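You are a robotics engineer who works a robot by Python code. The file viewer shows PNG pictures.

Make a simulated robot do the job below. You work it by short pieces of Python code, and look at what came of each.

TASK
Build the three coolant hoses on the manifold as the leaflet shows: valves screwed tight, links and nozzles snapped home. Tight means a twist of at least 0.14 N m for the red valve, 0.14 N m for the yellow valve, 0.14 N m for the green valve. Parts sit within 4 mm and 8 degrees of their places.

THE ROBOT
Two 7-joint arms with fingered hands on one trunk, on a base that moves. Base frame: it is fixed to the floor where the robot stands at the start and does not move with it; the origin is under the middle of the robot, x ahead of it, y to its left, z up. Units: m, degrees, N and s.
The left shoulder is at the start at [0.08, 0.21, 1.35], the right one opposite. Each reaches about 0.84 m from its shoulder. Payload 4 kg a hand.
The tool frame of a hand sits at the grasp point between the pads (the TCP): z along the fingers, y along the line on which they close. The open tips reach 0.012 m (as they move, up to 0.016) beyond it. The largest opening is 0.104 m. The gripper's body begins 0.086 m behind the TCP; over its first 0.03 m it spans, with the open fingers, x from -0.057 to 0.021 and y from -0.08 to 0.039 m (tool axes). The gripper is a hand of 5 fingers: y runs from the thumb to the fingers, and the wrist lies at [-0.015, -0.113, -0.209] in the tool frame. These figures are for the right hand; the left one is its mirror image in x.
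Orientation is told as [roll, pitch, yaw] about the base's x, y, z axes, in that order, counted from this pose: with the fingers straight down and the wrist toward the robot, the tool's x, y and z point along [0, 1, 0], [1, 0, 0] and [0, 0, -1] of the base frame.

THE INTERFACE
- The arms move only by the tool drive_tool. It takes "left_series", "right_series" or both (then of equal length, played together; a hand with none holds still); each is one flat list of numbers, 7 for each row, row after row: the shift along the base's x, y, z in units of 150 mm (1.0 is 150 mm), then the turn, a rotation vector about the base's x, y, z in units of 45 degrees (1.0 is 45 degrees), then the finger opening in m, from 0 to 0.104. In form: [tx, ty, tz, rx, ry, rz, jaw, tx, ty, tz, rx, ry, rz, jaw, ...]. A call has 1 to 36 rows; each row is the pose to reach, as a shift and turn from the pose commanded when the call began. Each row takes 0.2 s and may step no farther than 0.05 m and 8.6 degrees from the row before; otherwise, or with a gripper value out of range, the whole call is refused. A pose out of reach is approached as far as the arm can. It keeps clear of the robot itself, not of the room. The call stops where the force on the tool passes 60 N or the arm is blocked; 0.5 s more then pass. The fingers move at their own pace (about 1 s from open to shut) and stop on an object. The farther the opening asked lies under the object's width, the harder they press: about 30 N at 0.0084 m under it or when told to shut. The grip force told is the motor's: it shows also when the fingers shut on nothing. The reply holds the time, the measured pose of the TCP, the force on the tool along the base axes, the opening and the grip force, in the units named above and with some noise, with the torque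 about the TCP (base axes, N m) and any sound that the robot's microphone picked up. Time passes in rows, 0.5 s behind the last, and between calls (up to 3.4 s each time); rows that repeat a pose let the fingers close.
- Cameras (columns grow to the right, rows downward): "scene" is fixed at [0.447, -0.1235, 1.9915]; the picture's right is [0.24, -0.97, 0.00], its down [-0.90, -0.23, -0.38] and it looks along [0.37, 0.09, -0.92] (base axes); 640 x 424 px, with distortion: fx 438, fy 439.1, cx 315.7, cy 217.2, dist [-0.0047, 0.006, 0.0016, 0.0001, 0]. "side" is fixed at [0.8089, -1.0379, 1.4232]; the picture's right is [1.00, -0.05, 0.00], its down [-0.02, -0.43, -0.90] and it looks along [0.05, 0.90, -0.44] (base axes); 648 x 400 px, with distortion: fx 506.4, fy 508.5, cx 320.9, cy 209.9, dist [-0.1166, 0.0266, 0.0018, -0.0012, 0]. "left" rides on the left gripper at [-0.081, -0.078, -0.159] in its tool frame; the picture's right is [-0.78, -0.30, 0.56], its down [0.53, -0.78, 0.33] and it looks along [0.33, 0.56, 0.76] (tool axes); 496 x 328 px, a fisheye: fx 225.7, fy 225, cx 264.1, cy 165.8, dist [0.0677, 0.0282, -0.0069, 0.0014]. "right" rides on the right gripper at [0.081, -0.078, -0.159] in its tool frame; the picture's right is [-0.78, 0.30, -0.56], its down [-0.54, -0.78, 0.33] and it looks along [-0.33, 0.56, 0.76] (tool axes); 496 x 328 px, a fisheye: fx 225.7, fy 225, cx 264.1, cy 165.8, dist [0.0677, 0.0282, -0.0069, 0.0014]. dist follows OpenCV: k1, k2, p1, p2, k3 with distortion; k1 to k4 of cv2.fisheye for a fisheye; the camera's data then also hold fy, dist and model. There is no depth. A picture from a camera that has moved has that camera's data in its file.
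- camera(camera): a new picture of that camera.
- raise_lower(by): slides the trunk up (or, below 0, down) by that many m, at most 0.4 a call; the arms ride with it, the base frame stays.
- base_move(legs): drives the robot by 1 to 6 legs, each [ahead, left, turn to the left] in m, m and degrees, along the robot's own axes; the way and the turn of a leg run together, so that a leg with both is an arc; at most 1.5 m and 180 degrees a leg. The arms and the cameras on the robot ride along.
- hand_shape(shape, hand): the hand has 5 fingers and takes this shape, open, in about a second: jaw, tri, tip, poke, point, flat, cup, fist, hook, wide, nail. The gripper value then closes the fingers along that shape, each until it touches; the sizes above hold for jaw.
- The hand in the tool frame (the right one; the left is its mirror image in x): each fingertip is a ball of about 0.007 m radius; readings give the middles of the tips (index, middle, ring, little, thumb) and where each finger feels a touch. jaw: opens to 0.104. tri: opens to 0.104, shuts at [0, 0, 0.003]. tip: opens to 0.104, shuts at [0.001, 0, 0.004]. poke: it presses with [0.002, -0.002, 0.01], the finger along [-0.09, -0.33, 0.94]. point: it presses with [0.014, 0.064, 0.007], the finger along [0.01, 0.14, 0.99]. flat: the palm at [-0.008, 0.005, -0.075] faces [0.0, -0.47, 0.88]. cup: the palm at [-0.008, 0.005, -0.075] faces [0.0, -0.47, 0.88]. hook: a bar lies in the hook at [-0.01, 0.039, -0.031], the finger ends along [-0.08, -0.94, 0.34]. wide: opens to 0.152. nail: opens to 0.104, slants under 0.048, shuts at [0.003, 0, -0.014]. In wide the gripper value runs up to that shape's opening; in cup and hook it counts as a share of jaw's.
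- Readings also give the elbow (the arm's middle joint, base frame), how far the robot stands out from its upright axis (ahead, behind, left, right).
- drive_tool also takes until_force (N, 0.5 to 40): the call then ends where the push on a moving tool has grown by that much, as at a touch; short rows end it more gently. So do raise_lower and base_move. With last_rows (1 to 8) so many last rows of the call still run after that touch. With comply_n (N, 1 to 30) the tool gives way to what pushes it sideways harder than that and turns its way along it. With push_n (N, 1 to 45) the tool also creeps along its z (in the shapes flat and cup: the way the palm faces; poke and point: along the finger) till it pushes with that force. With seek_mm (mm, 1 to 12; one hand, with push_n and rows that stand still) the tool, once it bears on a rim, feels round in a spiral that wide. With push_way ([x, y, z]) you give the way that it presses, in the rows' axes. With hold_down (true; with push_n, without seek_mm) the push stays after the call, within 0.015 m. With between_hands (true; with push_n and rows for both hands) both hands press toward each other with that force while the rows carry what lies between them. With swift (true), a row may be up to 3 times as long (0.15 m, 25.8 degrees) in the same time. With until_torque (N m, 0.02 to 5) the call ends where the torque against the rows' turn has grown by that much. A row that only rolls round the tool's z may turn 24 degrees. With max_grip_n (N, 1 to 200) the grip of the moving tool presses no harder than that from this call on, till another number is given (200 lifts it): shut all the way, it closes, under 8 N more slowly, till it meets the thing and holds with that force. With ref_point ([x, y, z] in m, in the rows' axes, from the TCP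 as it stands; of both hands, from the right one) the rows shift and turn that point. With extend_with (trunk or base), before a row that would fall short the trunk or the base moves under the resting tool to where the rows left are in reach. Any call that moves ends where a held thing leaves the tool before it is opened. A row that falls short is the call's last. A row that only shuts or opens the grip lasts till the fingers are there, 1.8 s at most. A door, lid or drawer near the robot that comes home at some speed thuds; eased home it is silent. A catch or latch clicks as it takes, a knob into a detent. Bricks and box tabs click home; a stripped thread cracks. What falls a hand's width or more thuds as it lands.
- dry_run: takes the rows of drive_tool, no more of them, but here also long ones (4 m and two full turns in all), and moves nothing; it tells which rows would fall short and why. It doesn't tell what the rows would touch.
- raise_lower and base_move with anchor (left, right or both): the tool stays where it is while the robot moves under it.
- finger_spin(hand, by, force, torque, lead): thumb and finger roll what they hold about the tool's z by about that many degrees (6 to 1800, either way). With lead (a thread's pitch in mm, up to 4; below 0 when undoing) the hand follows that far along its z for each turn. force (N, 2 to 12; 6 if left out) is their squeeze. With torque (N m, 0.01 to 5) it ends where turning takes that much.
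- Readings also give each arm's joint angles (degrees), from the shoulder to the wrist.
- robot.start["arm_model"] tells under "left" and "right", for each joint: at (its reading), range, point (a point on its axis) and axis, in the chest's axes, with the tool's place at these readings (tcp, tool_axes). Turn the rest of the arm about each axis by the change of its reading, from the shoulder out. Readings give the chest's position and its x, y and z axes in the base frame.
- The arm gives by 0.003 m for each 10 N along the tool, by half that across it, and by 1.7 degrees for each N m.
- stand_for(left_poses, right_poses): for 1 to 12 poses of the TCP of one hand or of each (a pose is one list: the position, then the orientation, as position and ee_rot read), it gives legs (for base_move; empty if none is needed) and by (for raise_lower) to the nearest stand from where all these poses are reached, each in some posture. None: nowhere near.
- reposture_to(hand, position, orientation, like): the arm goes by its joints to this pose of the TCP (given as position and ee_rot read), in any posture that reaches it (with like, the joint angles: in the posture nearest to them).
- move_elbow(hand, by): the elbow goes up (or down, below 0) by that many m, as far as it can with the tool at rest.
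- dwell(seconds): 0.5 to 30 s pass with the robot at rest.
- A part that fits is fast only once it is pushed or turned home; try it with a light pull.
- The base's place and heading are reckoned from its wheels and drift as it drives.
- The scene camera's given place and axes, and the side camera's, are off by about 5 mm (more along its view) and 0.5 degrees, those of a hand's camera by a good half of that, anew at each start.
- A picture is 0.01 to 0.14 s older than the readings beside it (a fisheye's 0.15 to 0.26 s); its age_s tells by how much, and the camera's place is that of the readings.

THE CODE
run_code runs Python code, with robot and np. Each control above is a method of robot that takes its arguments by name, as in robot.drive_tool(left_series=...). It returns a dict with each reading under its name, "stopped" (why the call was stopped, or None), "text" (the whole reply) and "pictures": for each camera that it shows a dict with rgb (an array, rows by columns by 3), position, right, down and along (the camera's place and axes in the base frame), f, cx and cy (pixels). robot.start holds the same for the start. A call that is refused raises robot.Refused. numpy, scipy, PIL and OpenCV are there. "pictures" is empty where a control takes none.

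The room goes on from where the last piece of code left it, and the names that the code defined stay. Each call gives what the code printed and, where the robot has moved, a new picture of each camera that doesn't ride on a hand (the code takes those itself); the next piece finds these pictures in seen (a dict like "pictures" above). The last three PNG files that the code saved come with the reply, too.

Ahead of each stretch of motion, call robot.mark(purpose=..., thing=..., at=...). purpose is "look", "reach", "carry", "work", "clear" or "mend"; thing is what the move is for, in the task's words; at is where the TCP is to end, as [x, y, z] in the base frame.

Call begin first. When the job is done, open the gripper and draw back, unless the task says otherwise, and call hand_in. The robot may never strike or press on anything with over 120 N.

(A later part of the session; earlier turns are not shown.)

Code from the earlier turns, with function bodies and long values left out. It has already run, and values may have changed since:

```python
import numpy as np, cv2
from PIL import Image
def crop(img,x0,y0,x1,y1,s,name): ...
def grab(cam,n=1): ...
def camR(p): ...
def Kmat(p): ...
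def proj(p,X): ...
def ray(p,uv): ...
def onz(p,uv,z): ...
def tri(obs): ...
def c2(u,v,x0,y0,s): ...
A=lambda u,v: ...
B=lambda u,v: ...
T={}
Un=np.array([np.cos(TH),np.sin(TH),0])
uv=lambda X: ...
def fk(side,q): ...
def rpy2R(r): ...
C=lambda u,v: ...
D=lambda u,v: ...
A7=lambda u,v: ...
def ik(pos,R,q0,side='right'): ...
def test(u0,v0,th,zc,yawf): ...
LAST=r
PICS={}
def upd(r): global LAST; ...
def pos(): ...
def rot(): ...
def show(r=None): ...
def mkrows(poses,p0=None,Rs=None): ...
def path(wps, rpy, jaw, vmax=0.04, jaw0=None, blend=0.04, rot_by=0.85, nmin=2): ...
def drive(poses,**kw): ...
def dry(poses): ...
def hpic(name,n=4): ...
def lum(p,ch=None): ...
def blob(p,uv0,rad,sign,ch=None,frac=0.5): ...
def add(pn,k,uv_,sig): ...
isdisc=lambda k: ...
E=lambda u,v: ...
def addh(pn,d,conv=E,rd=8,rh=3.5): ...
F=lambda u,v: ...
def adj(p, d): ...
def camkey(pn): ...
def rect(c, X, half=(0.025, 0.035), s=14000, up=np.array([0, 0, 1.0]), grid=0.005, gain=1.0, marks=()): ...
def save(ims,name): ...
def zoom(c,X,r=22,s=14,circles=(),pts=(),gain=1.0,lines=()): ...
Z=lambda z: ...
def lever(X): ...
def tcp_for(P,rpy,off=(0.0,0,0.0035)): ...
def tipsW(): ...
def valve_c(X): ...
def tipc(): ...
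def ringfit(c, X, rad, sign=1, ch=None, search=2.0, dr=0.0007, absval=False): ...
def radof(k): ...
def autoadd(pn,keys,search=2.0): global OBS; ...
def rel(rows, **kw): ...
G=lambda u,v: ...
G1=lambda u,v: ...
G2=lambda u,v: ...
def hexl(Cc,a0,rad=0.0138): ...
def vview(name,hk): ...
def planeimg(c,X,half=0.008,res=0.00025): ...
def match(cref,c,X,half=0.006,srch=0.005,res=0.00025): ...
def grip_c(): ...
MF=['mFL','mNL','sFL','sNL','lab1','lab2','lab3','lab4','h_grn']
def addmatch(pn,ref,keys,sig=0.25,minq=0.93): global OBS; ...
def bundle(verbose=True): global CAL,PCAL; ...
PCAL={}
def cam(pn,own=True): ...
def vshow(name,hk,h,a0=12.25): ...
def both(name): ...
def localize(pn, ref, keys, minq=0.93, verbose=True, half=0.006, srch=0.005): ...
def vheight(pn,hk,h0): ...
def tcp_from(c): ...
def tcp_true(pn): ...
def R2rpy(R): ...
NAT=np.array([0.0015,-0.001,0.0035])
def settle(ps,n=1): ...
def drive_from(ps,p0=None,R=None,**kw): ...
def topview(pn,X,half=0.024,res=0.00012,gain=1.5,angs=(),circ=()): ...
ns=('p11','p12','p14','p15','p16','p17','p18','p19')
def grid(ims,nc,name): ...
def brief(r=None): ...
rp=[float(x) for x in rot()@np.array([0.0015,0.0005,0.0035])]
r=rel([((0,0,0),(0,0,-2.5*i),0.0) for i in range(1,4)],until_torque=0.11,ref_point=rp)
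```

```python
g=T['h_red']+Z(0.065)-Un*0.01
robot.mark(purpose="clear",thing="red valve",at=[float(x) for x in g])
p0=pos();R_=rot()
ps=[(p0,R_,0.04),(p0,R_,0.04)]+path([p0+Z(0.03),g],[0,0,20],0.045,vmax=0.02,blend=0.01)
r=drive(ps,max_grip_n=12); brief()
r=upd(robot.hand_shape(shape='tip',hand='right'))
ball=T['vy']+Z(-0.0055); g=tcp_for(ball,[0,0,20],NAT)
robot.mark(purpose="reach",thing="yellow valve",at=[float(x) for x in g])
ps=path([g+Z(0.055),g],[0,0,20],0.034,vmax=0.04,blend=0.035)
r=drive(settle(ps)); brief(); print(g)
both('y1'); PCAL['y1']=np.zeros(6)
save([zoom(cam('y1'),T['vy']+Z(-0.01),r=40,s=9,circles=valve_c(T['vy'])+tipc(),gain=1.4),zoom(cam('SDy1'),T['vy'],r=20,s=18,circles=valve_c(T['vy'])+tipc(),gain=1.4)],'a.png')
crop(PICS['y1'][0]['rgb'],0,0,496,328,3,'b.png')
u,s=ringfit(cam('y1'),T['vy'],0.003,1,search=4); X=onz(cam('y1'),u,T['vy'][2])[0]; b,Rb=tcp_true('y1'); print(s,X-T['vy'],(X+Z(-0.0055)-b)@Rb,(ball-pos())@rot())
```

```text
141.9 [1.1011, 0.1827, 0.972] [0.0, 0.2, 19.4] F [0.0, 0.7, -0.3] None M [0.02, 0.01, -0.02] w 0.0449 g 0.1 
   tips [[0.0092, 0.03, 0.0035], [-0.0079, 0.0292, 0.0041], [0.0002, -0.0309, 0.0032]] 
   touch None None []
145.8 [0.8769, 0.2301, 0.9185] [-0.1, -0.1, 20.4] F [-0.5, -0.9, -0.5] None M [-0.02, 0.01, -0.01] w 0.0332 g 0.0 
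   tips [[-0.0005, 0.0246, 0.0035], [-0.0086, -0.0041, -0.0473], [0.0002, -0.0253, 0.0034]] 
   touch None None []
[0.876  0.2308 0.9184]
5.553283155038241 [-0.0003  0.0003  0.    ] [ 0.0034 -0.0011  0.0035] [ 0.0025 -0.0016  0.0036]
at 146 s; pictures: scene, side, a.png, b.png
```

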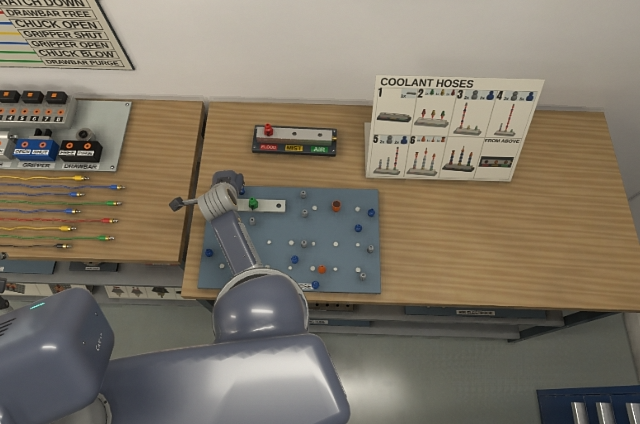

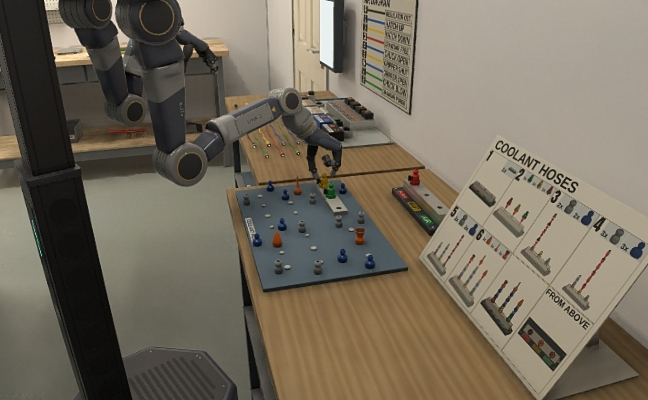

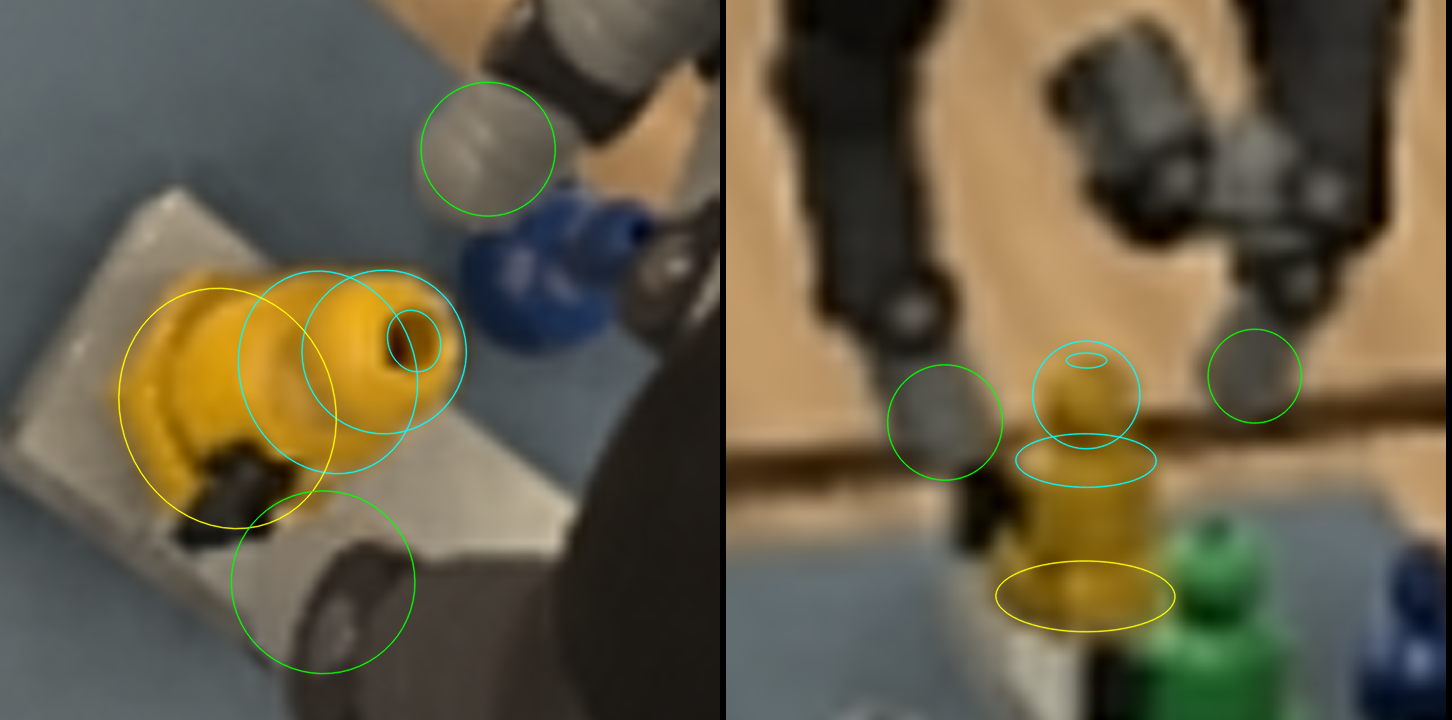

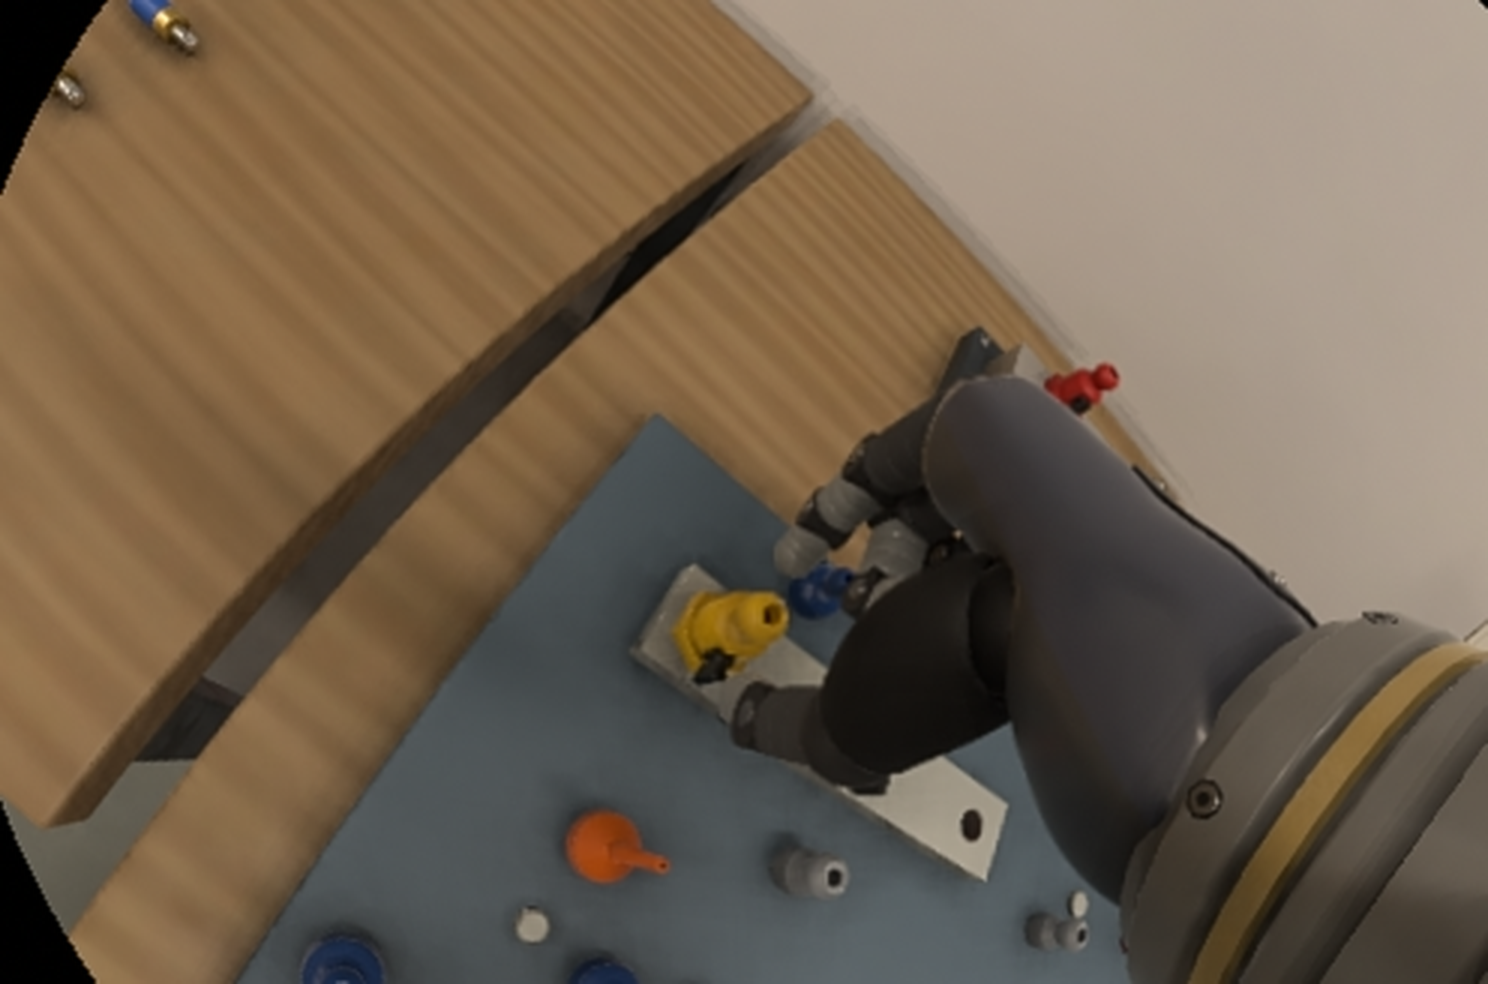

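```python
d=rot()@np.array([0.0017,-0.0002,0])
r=rel([(d,0.025),(d,0.0),(d,0.0)],max_grip_n=12); brief()
hpic('y2',4)
gc=grip_c()
assert len(gc)==2 and abs(np.linalg.norm(gc[0]-gc[1])-0.016)<0.003
gc=np.array([0.0017,-0.001,0.0035])
g=T['h_yel']+Z(0.0445+0.006-0.0055+0.0035)-rpy2R([0,0,20])@[gc[0],gc[1],0]
p0=pos()
ps=path([p0+Z(0.085),g+Z(0.048),g],[0,0,20],0.0,vmax=0.035,blend=0.03)
robot.mark(purpose="carry",thing="yellow valve",at=[float(x) for x in g])
r=drive(settle(ps)); brief(); print(g)
both('y3'); localize('y3','p7',MF,minq=0.85)
crop(PICS['y3'][0]['rgb'],0,0,496,328,3,'b.png')
def held_valve(pn,hk):
    b,Rb=tcp_true(pn); c=cam(pn)
    top=b+Rb@np.array([0.0017,-0.001,-0.002]); u,s=ringfit(c,top,0.003,1,search=4); top=onz(c,u,top[2])[0]
    print('ring',round(s,1),'top in tool',(top-b)@Rb,'top-hole',top-T[hk],'by readings',pos()+rot()@grip_c().mean(0)+Z(0.0055)-T[hk])
    cs=valve_c(top)[:3]+[(top+Z(-0.045),.005,(255,255,0)),(T[hk],.006,(0,255,0))]
    ln=[hexl(top+Z(-0.038),12.25),hexl(top+Z(-0.032),12.25)]
    save([zoom(c,top+Z(-0.025),r=39,s=10,circles=cs,lines=ln,gain=1.4),zoom(cam('SD'+pn),top+Z(-0.025),r=18,s=22,circles=cs,lines=ln,gain=1.4)],'a.png')
    return top-T[hk]
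off=held_valve('y3','h_yel')
```

```text
147.9 [0.8762, 0.2315, 0.9185] [-0.1, -0.1, 20.4] F [0.3, 0.4, -0.3] [-0.04, 0.08, 0.12] M [0.01, 0.01, -0.02] w 0.0104 g 6.1 
   tips [[0.0009, 0.0126, 0.0038], [-0.0086, -0.0034, -0.0551], [0.0002, -0.0129, 0.0034]] 
   touch [[0.0009, 0.0069, 0.0046], None, None, None, [0.0017, -0.0089, 0.0031]] None []
151.6 [1.1267, 0.1084, 0.9547] [-0.1, 0.3, 19.9] F [-0.1, 0.4, 0.3] None M [0.01, -0.01, 0.0] w 0.011 g 5.0 
   tips [[0.0009, 0.0126, 0.0038], [-0.0084, -0.0027, -0.0591], [0.0008, -0.0133, 0.003]] 
   touch [[0.0017, 0.0083, 0.0036], None, None, None, [0.0021, -0.0075, 0.0026]] None []
[1.1285 0.1091 0.9555]
loc y3 6 [ 1.5 -0.8 -0.3] [0.01 0.03 0.04] rms px 0.11
ring 4.4 top in tool [ 0.0032 -0.0007 -0.002 ] top-hole [-0.0003  0.0003  0.0505] by readings [-0.0005 -0.      0.0501]
at 152 s; pictures: scene, side, b.png, a.png
```

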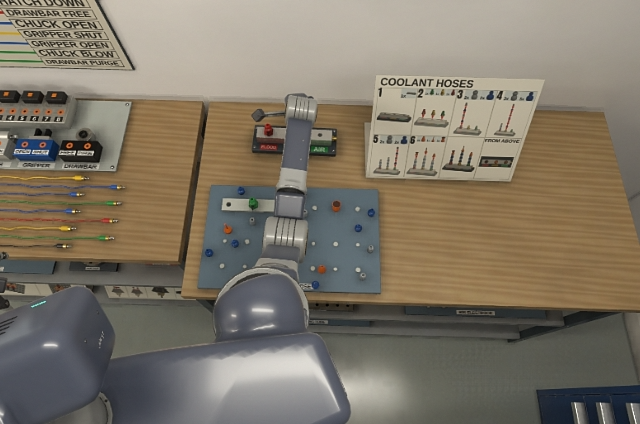

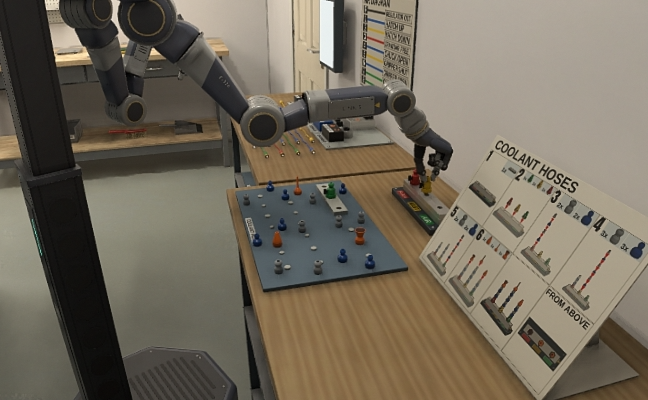

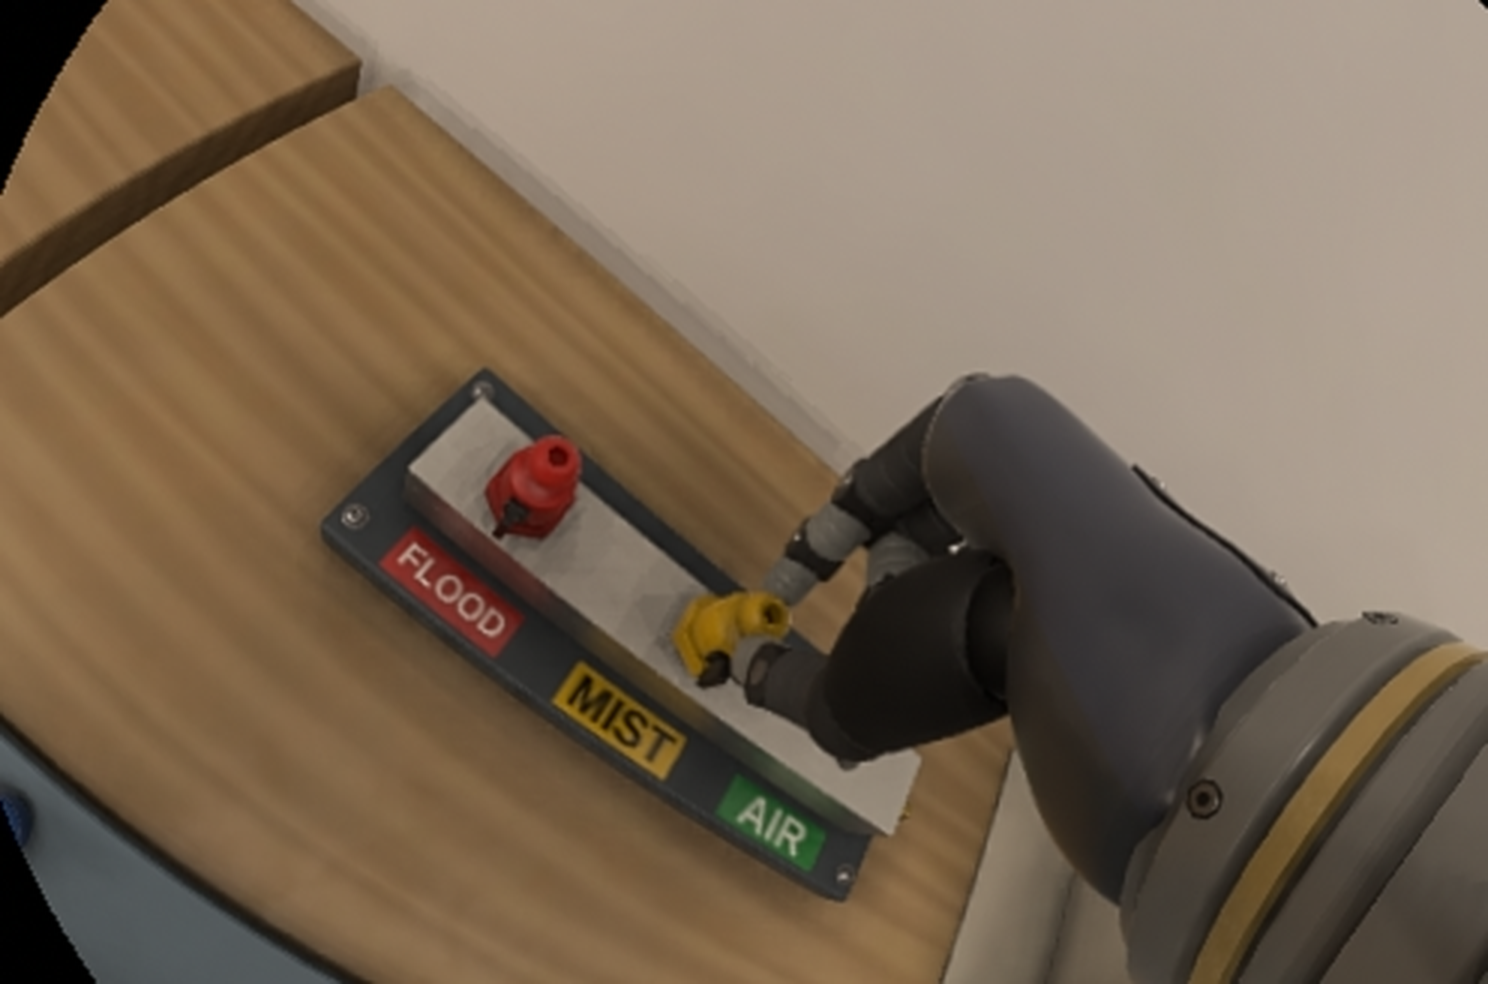

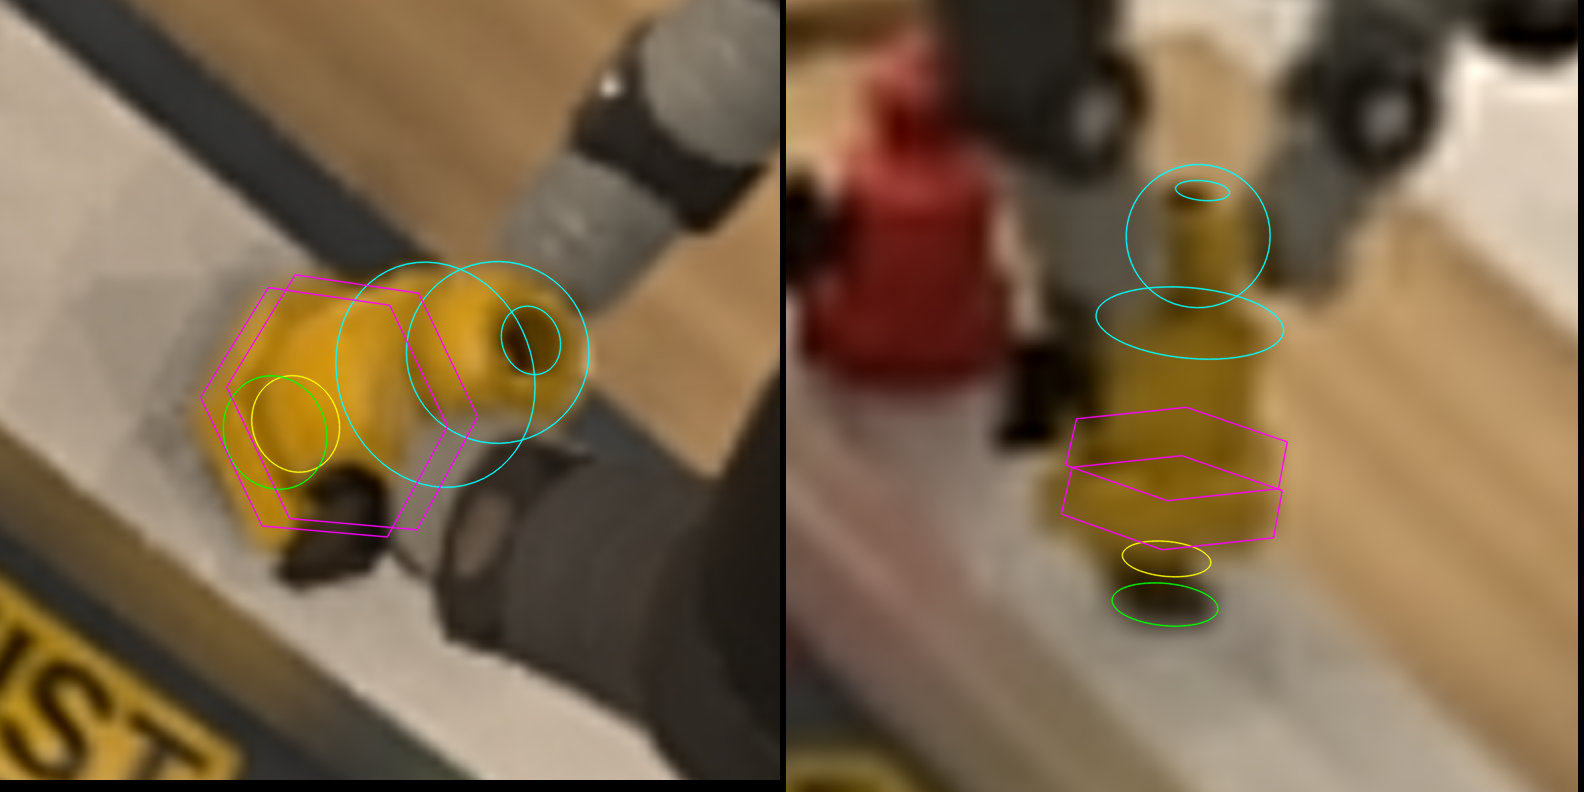

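```python
d=np.array([0.0014,0.0,0])
r=rel([(d+Z(-0.0015),0)]+[(d+Z(-0.0015-0.002*i),0) for i in range(1,5)],until_force=3); brief()
both('y4'); localize('y4','p7',MF,minq=0.85); off=held_valve('y4','h_yel')
print(vheight('y4','h_yel',0.044))
```

```text
153.5 [1.129, 0.1075, 0.9481] [-0.1, 0.3, 19.9] F [-0.9, -2.2, 0.3] None M [0.01, -0.02, -0.03] w 0.0111 g 11.5 
   tips [[0.0022, 0.0106, 0.0033], [-0.0077, -0.0017, -0.0588], [0.0012, -0.0143, 0.0035]] 
   touch [[0.0031, 0.0074, 0.0039], None, None, None, [0.0017, -0.0086, 0.0034]] stopped in row 5 (right hand): the force on the tool changed by as much as was asked; the commanded pose now lies on the row's line, as far along as the tool got []
loc y4 6 [ 0.7 -1.3 -0.4] [0.01 0.04 0.08] rms px 0.1
ring 5.0 top in tool [ 0.0032 -0.0014 -0.002 ] top-hole [ 0.0004 -0.0004  0.043 ] by readings [ 0.0007 -0.0008  0.043 ]
(array([-0.0001, -0.0001,  0.0437]), np.float64(5.052254211846921))
at 153 s; pictures: scene, side, a.png
```

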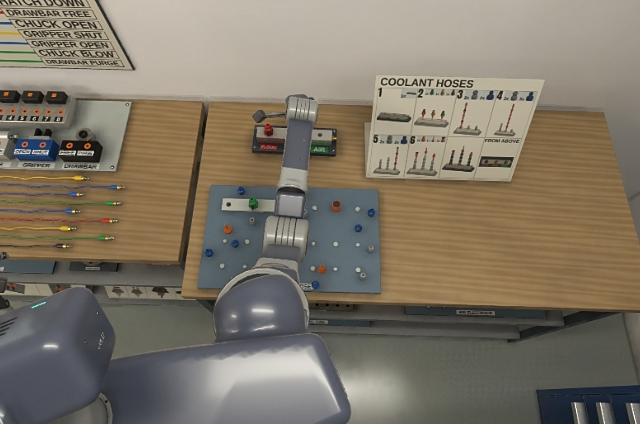

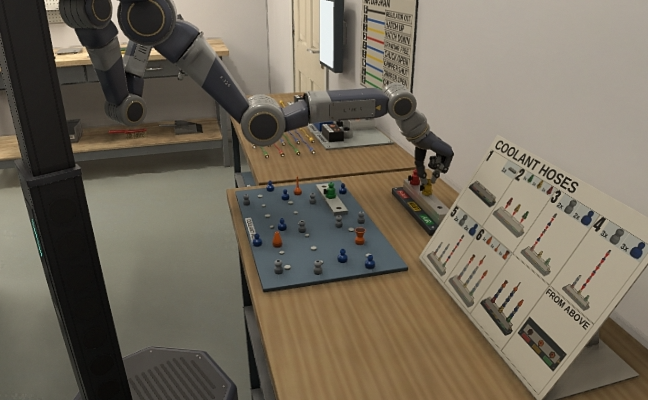

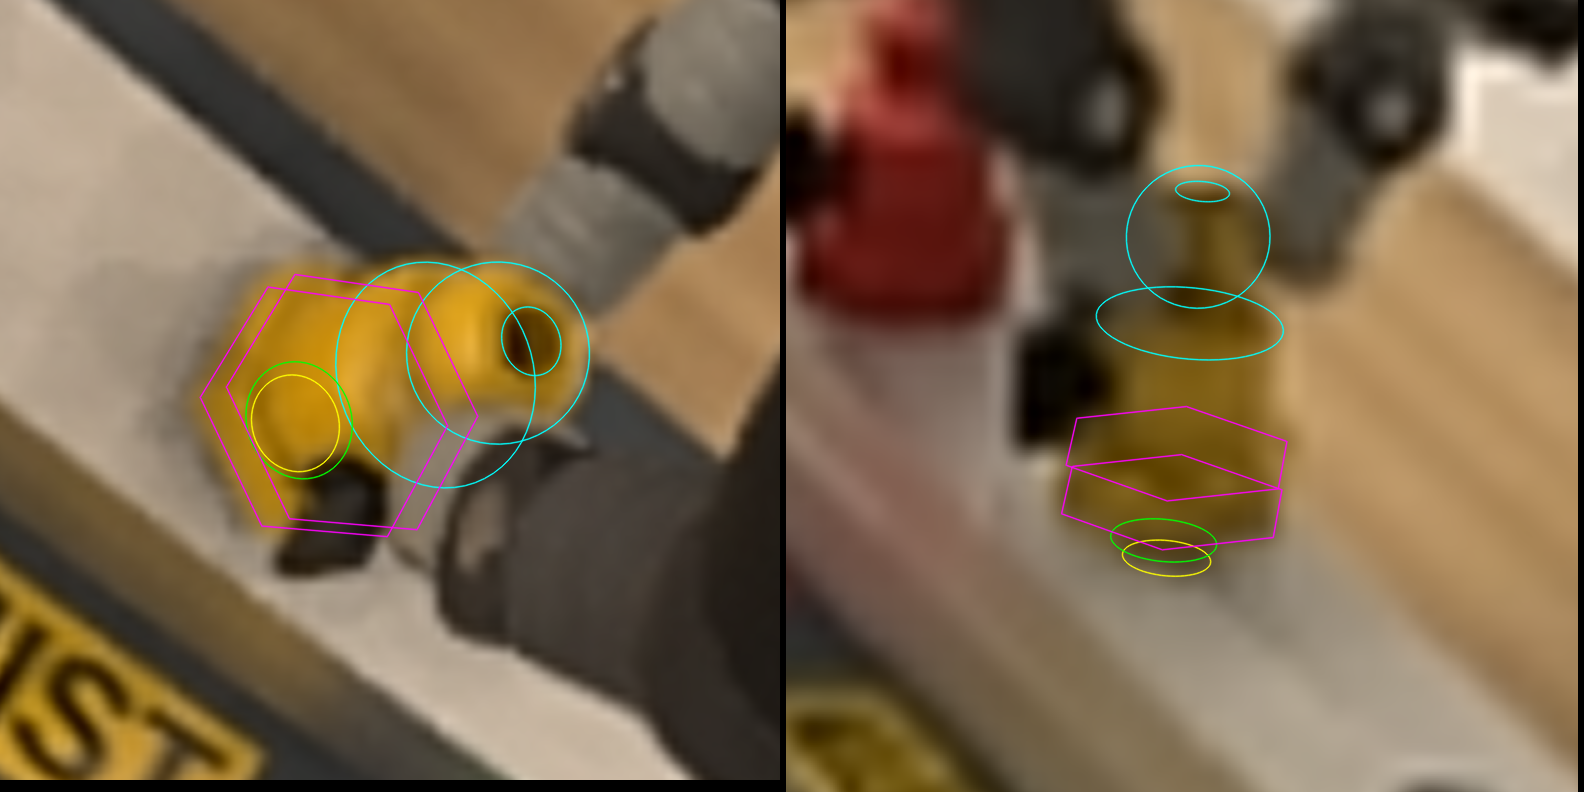

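```python
robot.mark(purpose="work",thing="yellow valve",at=[float(x) for x in pos()+Z(-0.005)])
r=upd(robot.finger_spin(hand='right',by=920,lead=1.8,torque=0.07,force=12)); brief(); print(r['text'].split('\n')[-3:])
both('y5'); localize('y5','p7',MF,minq=0.85)
X,s=vheight('y5','h_yel',0.040); print(X,s)
b,Rb=tcp_true('y5'); print('ball in tool',(T['h_yel']+Z(X[2]-0.0055)-b)@Rb)
save(vshow('y5','h_yel',X[2])+[topview('y5',T['h_yel']+Z(0.007),angs=[11.2+60*i for i in range(6)])],'a.png')
```

```text
193.4 [1.13, 0.1096, 0.9427] [-0.1, 0.3, 19.9] F [-0.6, 0.5, 0.6] None M [0.03, 0.01, -0.01] w 0.0212 g 0.0 
   tips [[0.0024, 0.0161, 0.0036], [-0.0081, -0.0036, -0.0509], [0.0004, -0.0175, 0.003]] 
   touch [None, None, None, None, [0.0008, -0.0207, 0.0124]] the twist at the wrist rose to the torque asked for []
['fingers rolled: 895.0', 'strokes: 20', 'stopped: the twist at the wrist rose to the torque asked for']
loc y5 7 [ 1.3 -0.3 -0. ] [-0.    0.05  0.03] rms px 0.11
[-0.0003 -0.0006  0.0391] 3.5843090212966886
ball in tool [ 0.0022 -0.002   0.0024]
at 193 s; pictures: scene, side, a.png
```

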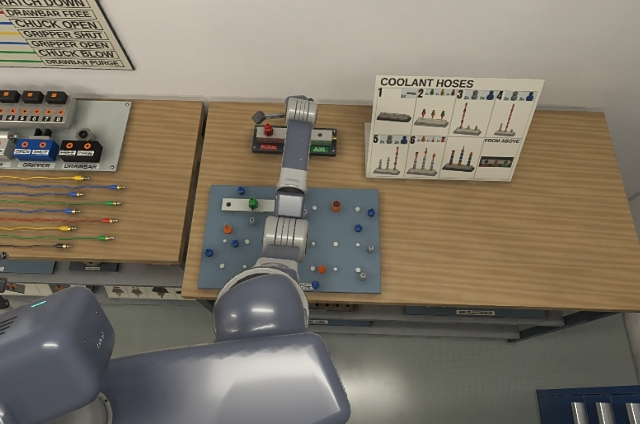

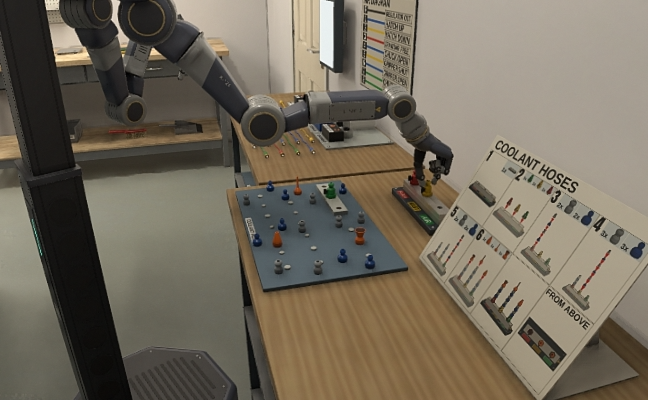

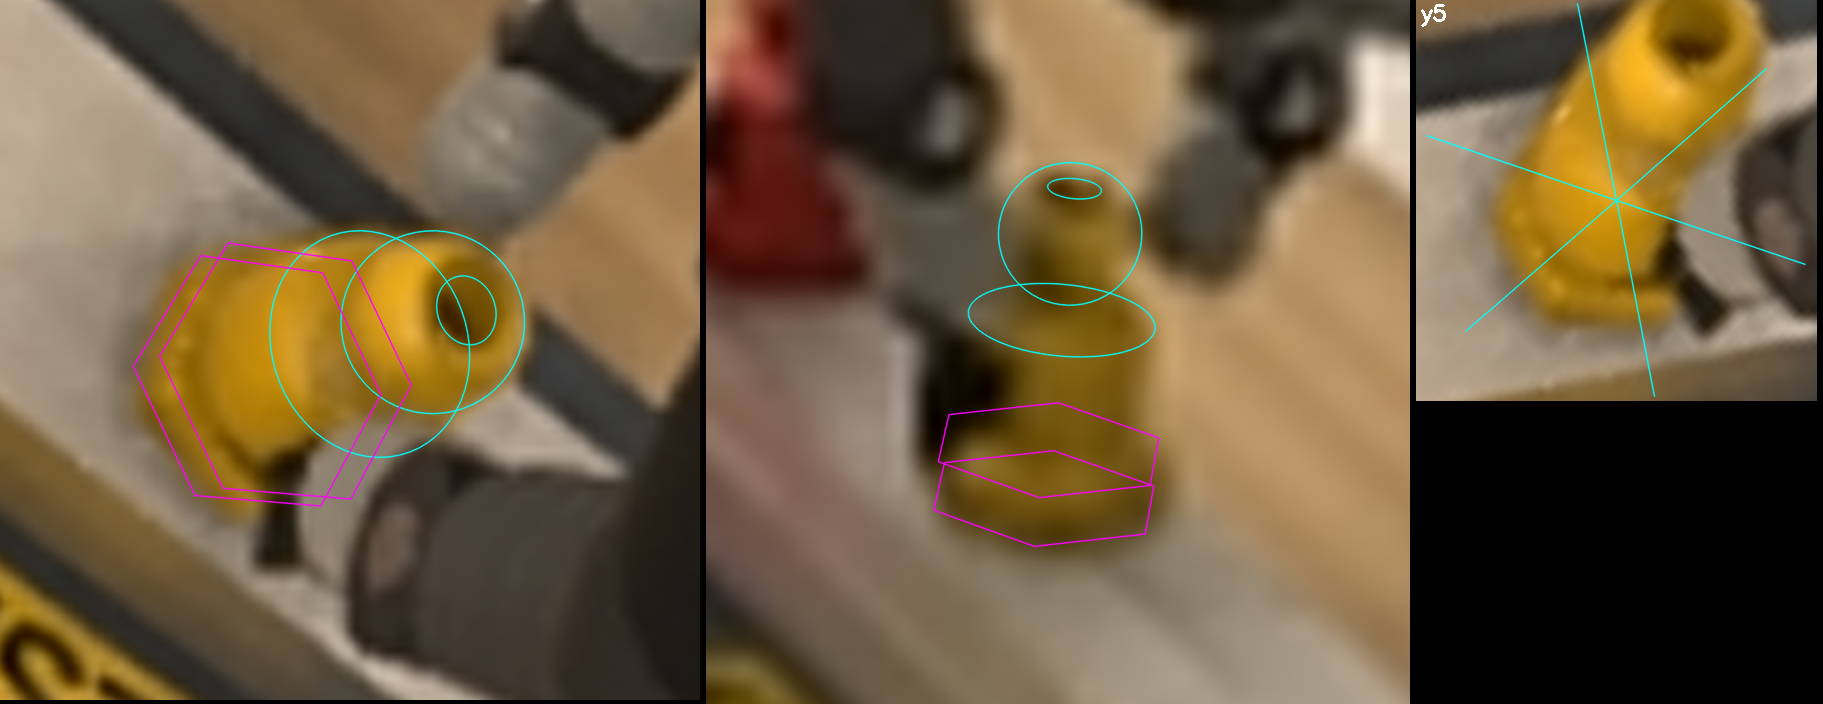

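```python
dirv=lambda a:np.array([np.cos(np.radians(a)),np.sin(np.radians(a)),0])
THUMB=np.array([0.0,-0.0245,0.003])
def thumb_pose(hk,alpha,lat,psi=18,a=0.0175):
    P=T[hk]+dirv(alpha)*a+dirv(alpha+90)*lat+Z(0.0195)
    return P-rpy2R([0,0,psi])@THUMB
b,Rb=tcp_true('y5'); p0=(b+pos())/2
g=thumb_pose('h_yel',210,0.0135)
robot.mark(purpose="reach",thing="yellow valve",at=[float(x) for x in g])
up=g.copy(); up[2]=pos()[2]+0.002
ps=path([up,g],[0,0,18],0.032,vmax=0.008,blend=0.004)
r=drive_from(settle(ps),p0); brief(); print(g)
both('y6'); localize('y6','p7',MF,minq=0.85); b,Rb=tcp_true('y6'); print('true-target',b-g)
th=b+Rb@np.array(LAST['right_fingertips'][4]); print('thumb along, lateral, height',(th-T['h_yel'])@dirv(210),(th-T['h_yel'])@dirv(300),(th-T['h_yel'])[2])
save(vshow('y6','h_yel',0.0391)+[topview('y6',T['h_yel']+Z(0.016),half=0.036,angs=[194,210])],'a.png')
```

```text
195.7 [1.1397, 0.0963, 0.9286] [-0.2, -0.1, 18.1] F [-0.3, 0.2, -0.1] None M [0.02, -0.01, -0.02] w 0.032 g 0.0 
   tips [[-0.0001, 0.0237, 0.0039], [-0.0094, -0.0034, -0.0473], [-0.0001, -0.0227, 0.0029]] 
   touch None None []
[1.1418 0.0975 0.9295]
loc y6 6 [ 0.  -0.1  0.6] [-0.    0.06 -0.03] rms px 0.19
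true-target [-0.0001 -0.0011  0.001 ]
thumb along, lateral, height 0.01642409254351641 0.014883092902733328 0.020607446830460008
at 196 s; pictures: scene, side
```

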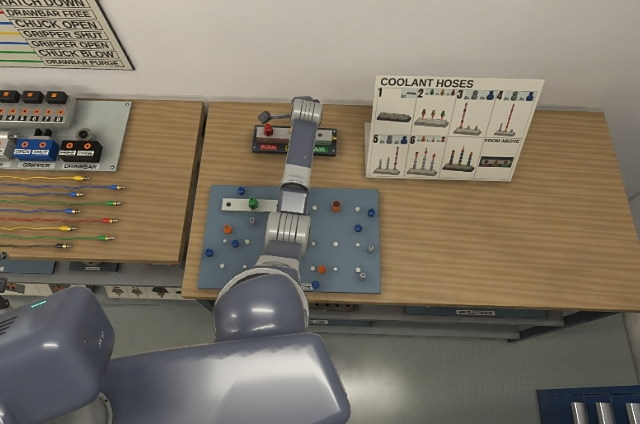

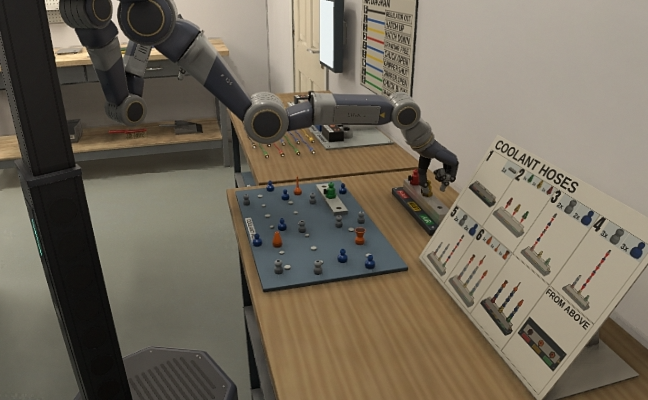

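View /workdir/runs/start0/a.png

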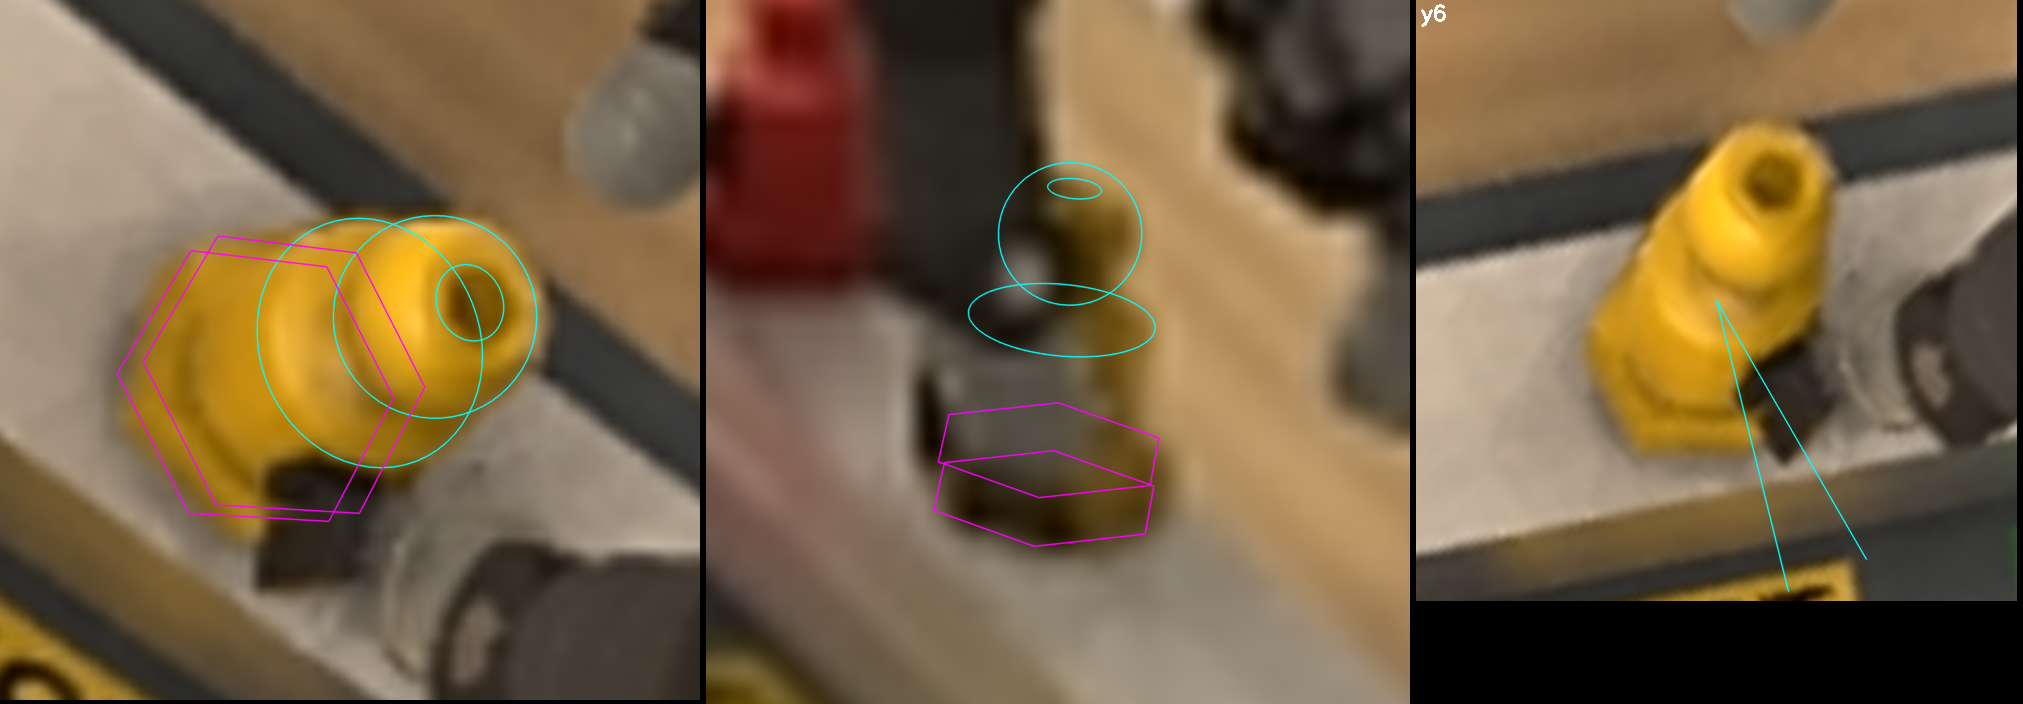

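```python
def arc_rows(hk,th,alpha0,a=0.0168,lat=0.0085,aend=170,step=0.0012):
    P=[th]+[T[hk]+dirv(al)*a+dirv(al+90)*lat+Z(0.0197) for al in np.arange(alpha0,aend-1,-2)]
    P=np.array(P); sl=np.r_[0,np.cumsum(np.linalg.norm(np.diff(P,axis=0),axis=1))]
    return [np.array([np.interp(s,sl,P[:,k]) for k in range(3)])-th for s in np.arange(step,sl[-1],step)]
def axis_torque(hk,b=None):
    F=np.array(LAST.get('right_mean force') or LAST['right_force']); b=pos() if b is None else b
    return LAST['right_moment'][2]+np.cross(b-T[hk],F)[2]
rows=arc_rows('h_yel',th,210); print(len(rows))
robot.mark(purpose="work",thing="yellow valve",at=[float(x) for x in pos()+rows[-6]])
r=rel([(d,0.032) for d in rows],until_force=10); brief(); print('torque about the valve',axis_torque('h_yel'))
both('y7'); localize('y7','p7',MF,minq=0.85); b,Rb=tcp_true('y7')
tc=grip_c()
if len(tc): 
    c_=b+Rb@tc[-1]-T['h_yel']; print('contact',c_,np.hypot(*c_[:2]),np.degrees(np.arctan2(c_[1],c_[0]))%360,'r x F',np.cross(c_,LAST['right_force'])[2])
save([vshow('y7','h_yel',0.0391)[0],topview('y7',T['h_yel']+Z(0.007),half=0.036,angs=[11.2+60*i for i in range(6)])],'a.png')
```

```text
16
199.4 [1.1349, 0.1027, 0.929] [-0.3, -0.2, 18.3] F [4.4, -7.7, -2.2] None M [-0.01, -0.03, 0.19] w 0.0338 g 0.1 
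   tips [[-0.0001, 0.0237, 0.0039], [-0.0094, -0.0034, -0.0473], [0.0009, -0.0239, 0.0027]] 
   touch [None, None, None, None, [0.0049, -0.0254, -0.0004]] stopped in row 16 (right hand): the force on the tool changed by as much as was asked; the commanded pose now lies on the row's line, as far along as the tool got []
torque about the valve 0.16239343175073542
loc y7 6 [ 0.4 -1.7 -0.9] [-0.01  0.03  0.07] rms px 0.14
contact [-0.0165 -0.0107  0.0225] 0.019685208493876304 212.88684197923854 r x F 0.1743155212268946
at 199 s; pictures: scene, side, a.png
```

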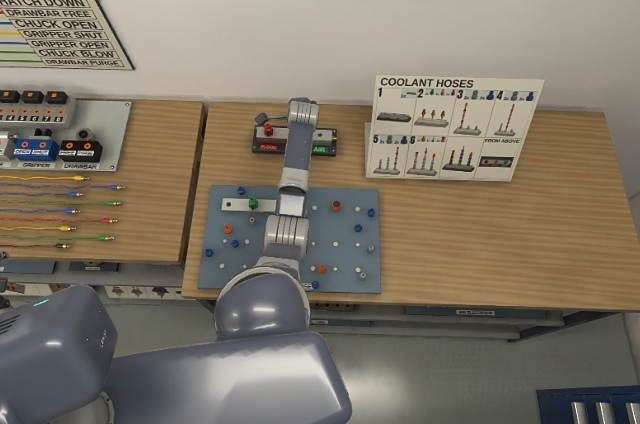

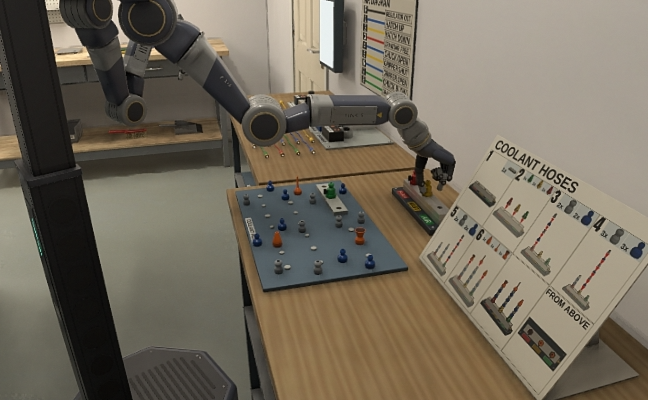

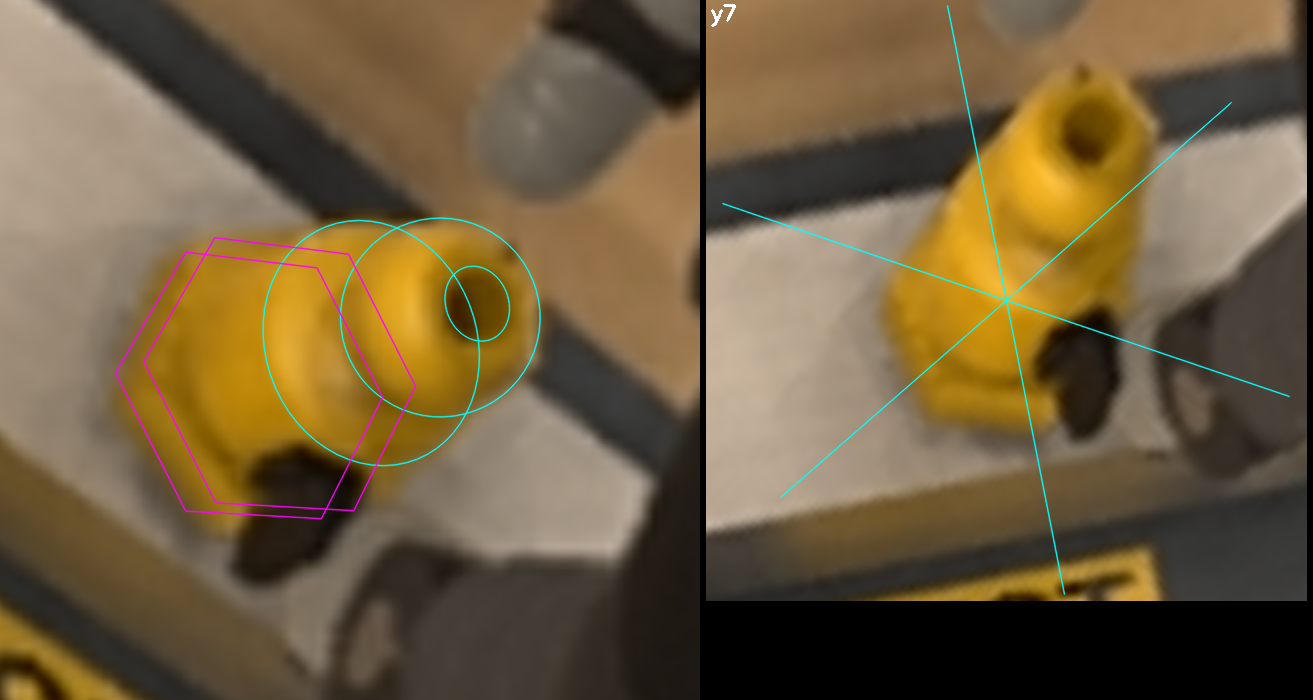

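```python
def leave_wing():
    back=dirv(300)*0.013
    robot.mark(purpose="clear",thing=CUR,at=[float(x) for x in pos()+dirv(300)*0.004-Un*0.01+Z(0.04)])
    return rel([(back*0.6,0.034),(back+Z(0.004),0.034),(back+Z(0.02),0.034),(back-Un*0.008+Z(0.04),0.034)])
CUR="yellow valve"
r=leave_wing(); brief()
ball=T['vg']+Z(-0.0055); g=tcp_for(ball,[0,0,20],NAT)
robot.mark(purpose="reach",thing="green valve",at=[float(x) for x in g])
ps=path([g+Z(0.055),g],[0,0,20],0.034,vmax=0.04,blend=0.035)
r=drive(settle(ps)); brief(); print(g)
both('g1'); localize('g1','p2',['g2','b_L2','b_farL','e1','e2','e3','needle'],minq=0.8)
save([zoom(cam('g1'),T['vg']+Z(-0.01),r=40,s=9,circles=valve_c(T['vg'])+tipc(),gain=1.4),zoom(cam('SDg1'),T['vg'],r=20,s=18,circles=valve_c(T['vg'])+tipc(),gain=1.4)],'a.png')
u,s=ringfit(cam('g1'),T['vg'],0.003,1,search=4); X=onz(cam('g1'),u,T['vg'][2])[0]; b,Rb=tcp_true('g1'); bt=(X+Z(-0.0055)-b)@Rb; print(s,X-T['vg'],bt,(ball-pos())@rot())
```

```text
200.8 [1.1309, 0.0929, 0.9686] [-0.2, 0.0, 18.1] F [-0.7, 0.0, -0.4] None M [0.02, 0.02, 0.01] w 0.0344 g 0.1 
   tips [[0.0002, 0.024, 0.0042], [-0.0094, -0.0034, -0.0473], [0.0003, -0.0253, 0.0028]] 
   touch None None []
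204.1 [0.8921, 0.1619, 0.9171] [0.1, 0.1, 19.8] F [-0.1, -0.8, -0.5] None M [0.0, -0.01, -0.03] w 0.0339 g 0.1 
   tips [[0.0002, 0.024, 0.0042], [-0.0094, -0.0034, -0.0473], [0.0003, -0.0253, 0.0028]] 
   touch None None []
[0.8912 0.1624 0.9185]
loc g1 4 [ 2.1  0.4 -0.7] [-0.01  0.05  0.01] rms px 0.08
3.945556028240162 [0. 0. 0.] [ 0.0024 -0.0018  0.0026] [ 0.0023 -0.0016  0.0021]
at 204 s; pictures: scene, side, a.png
```

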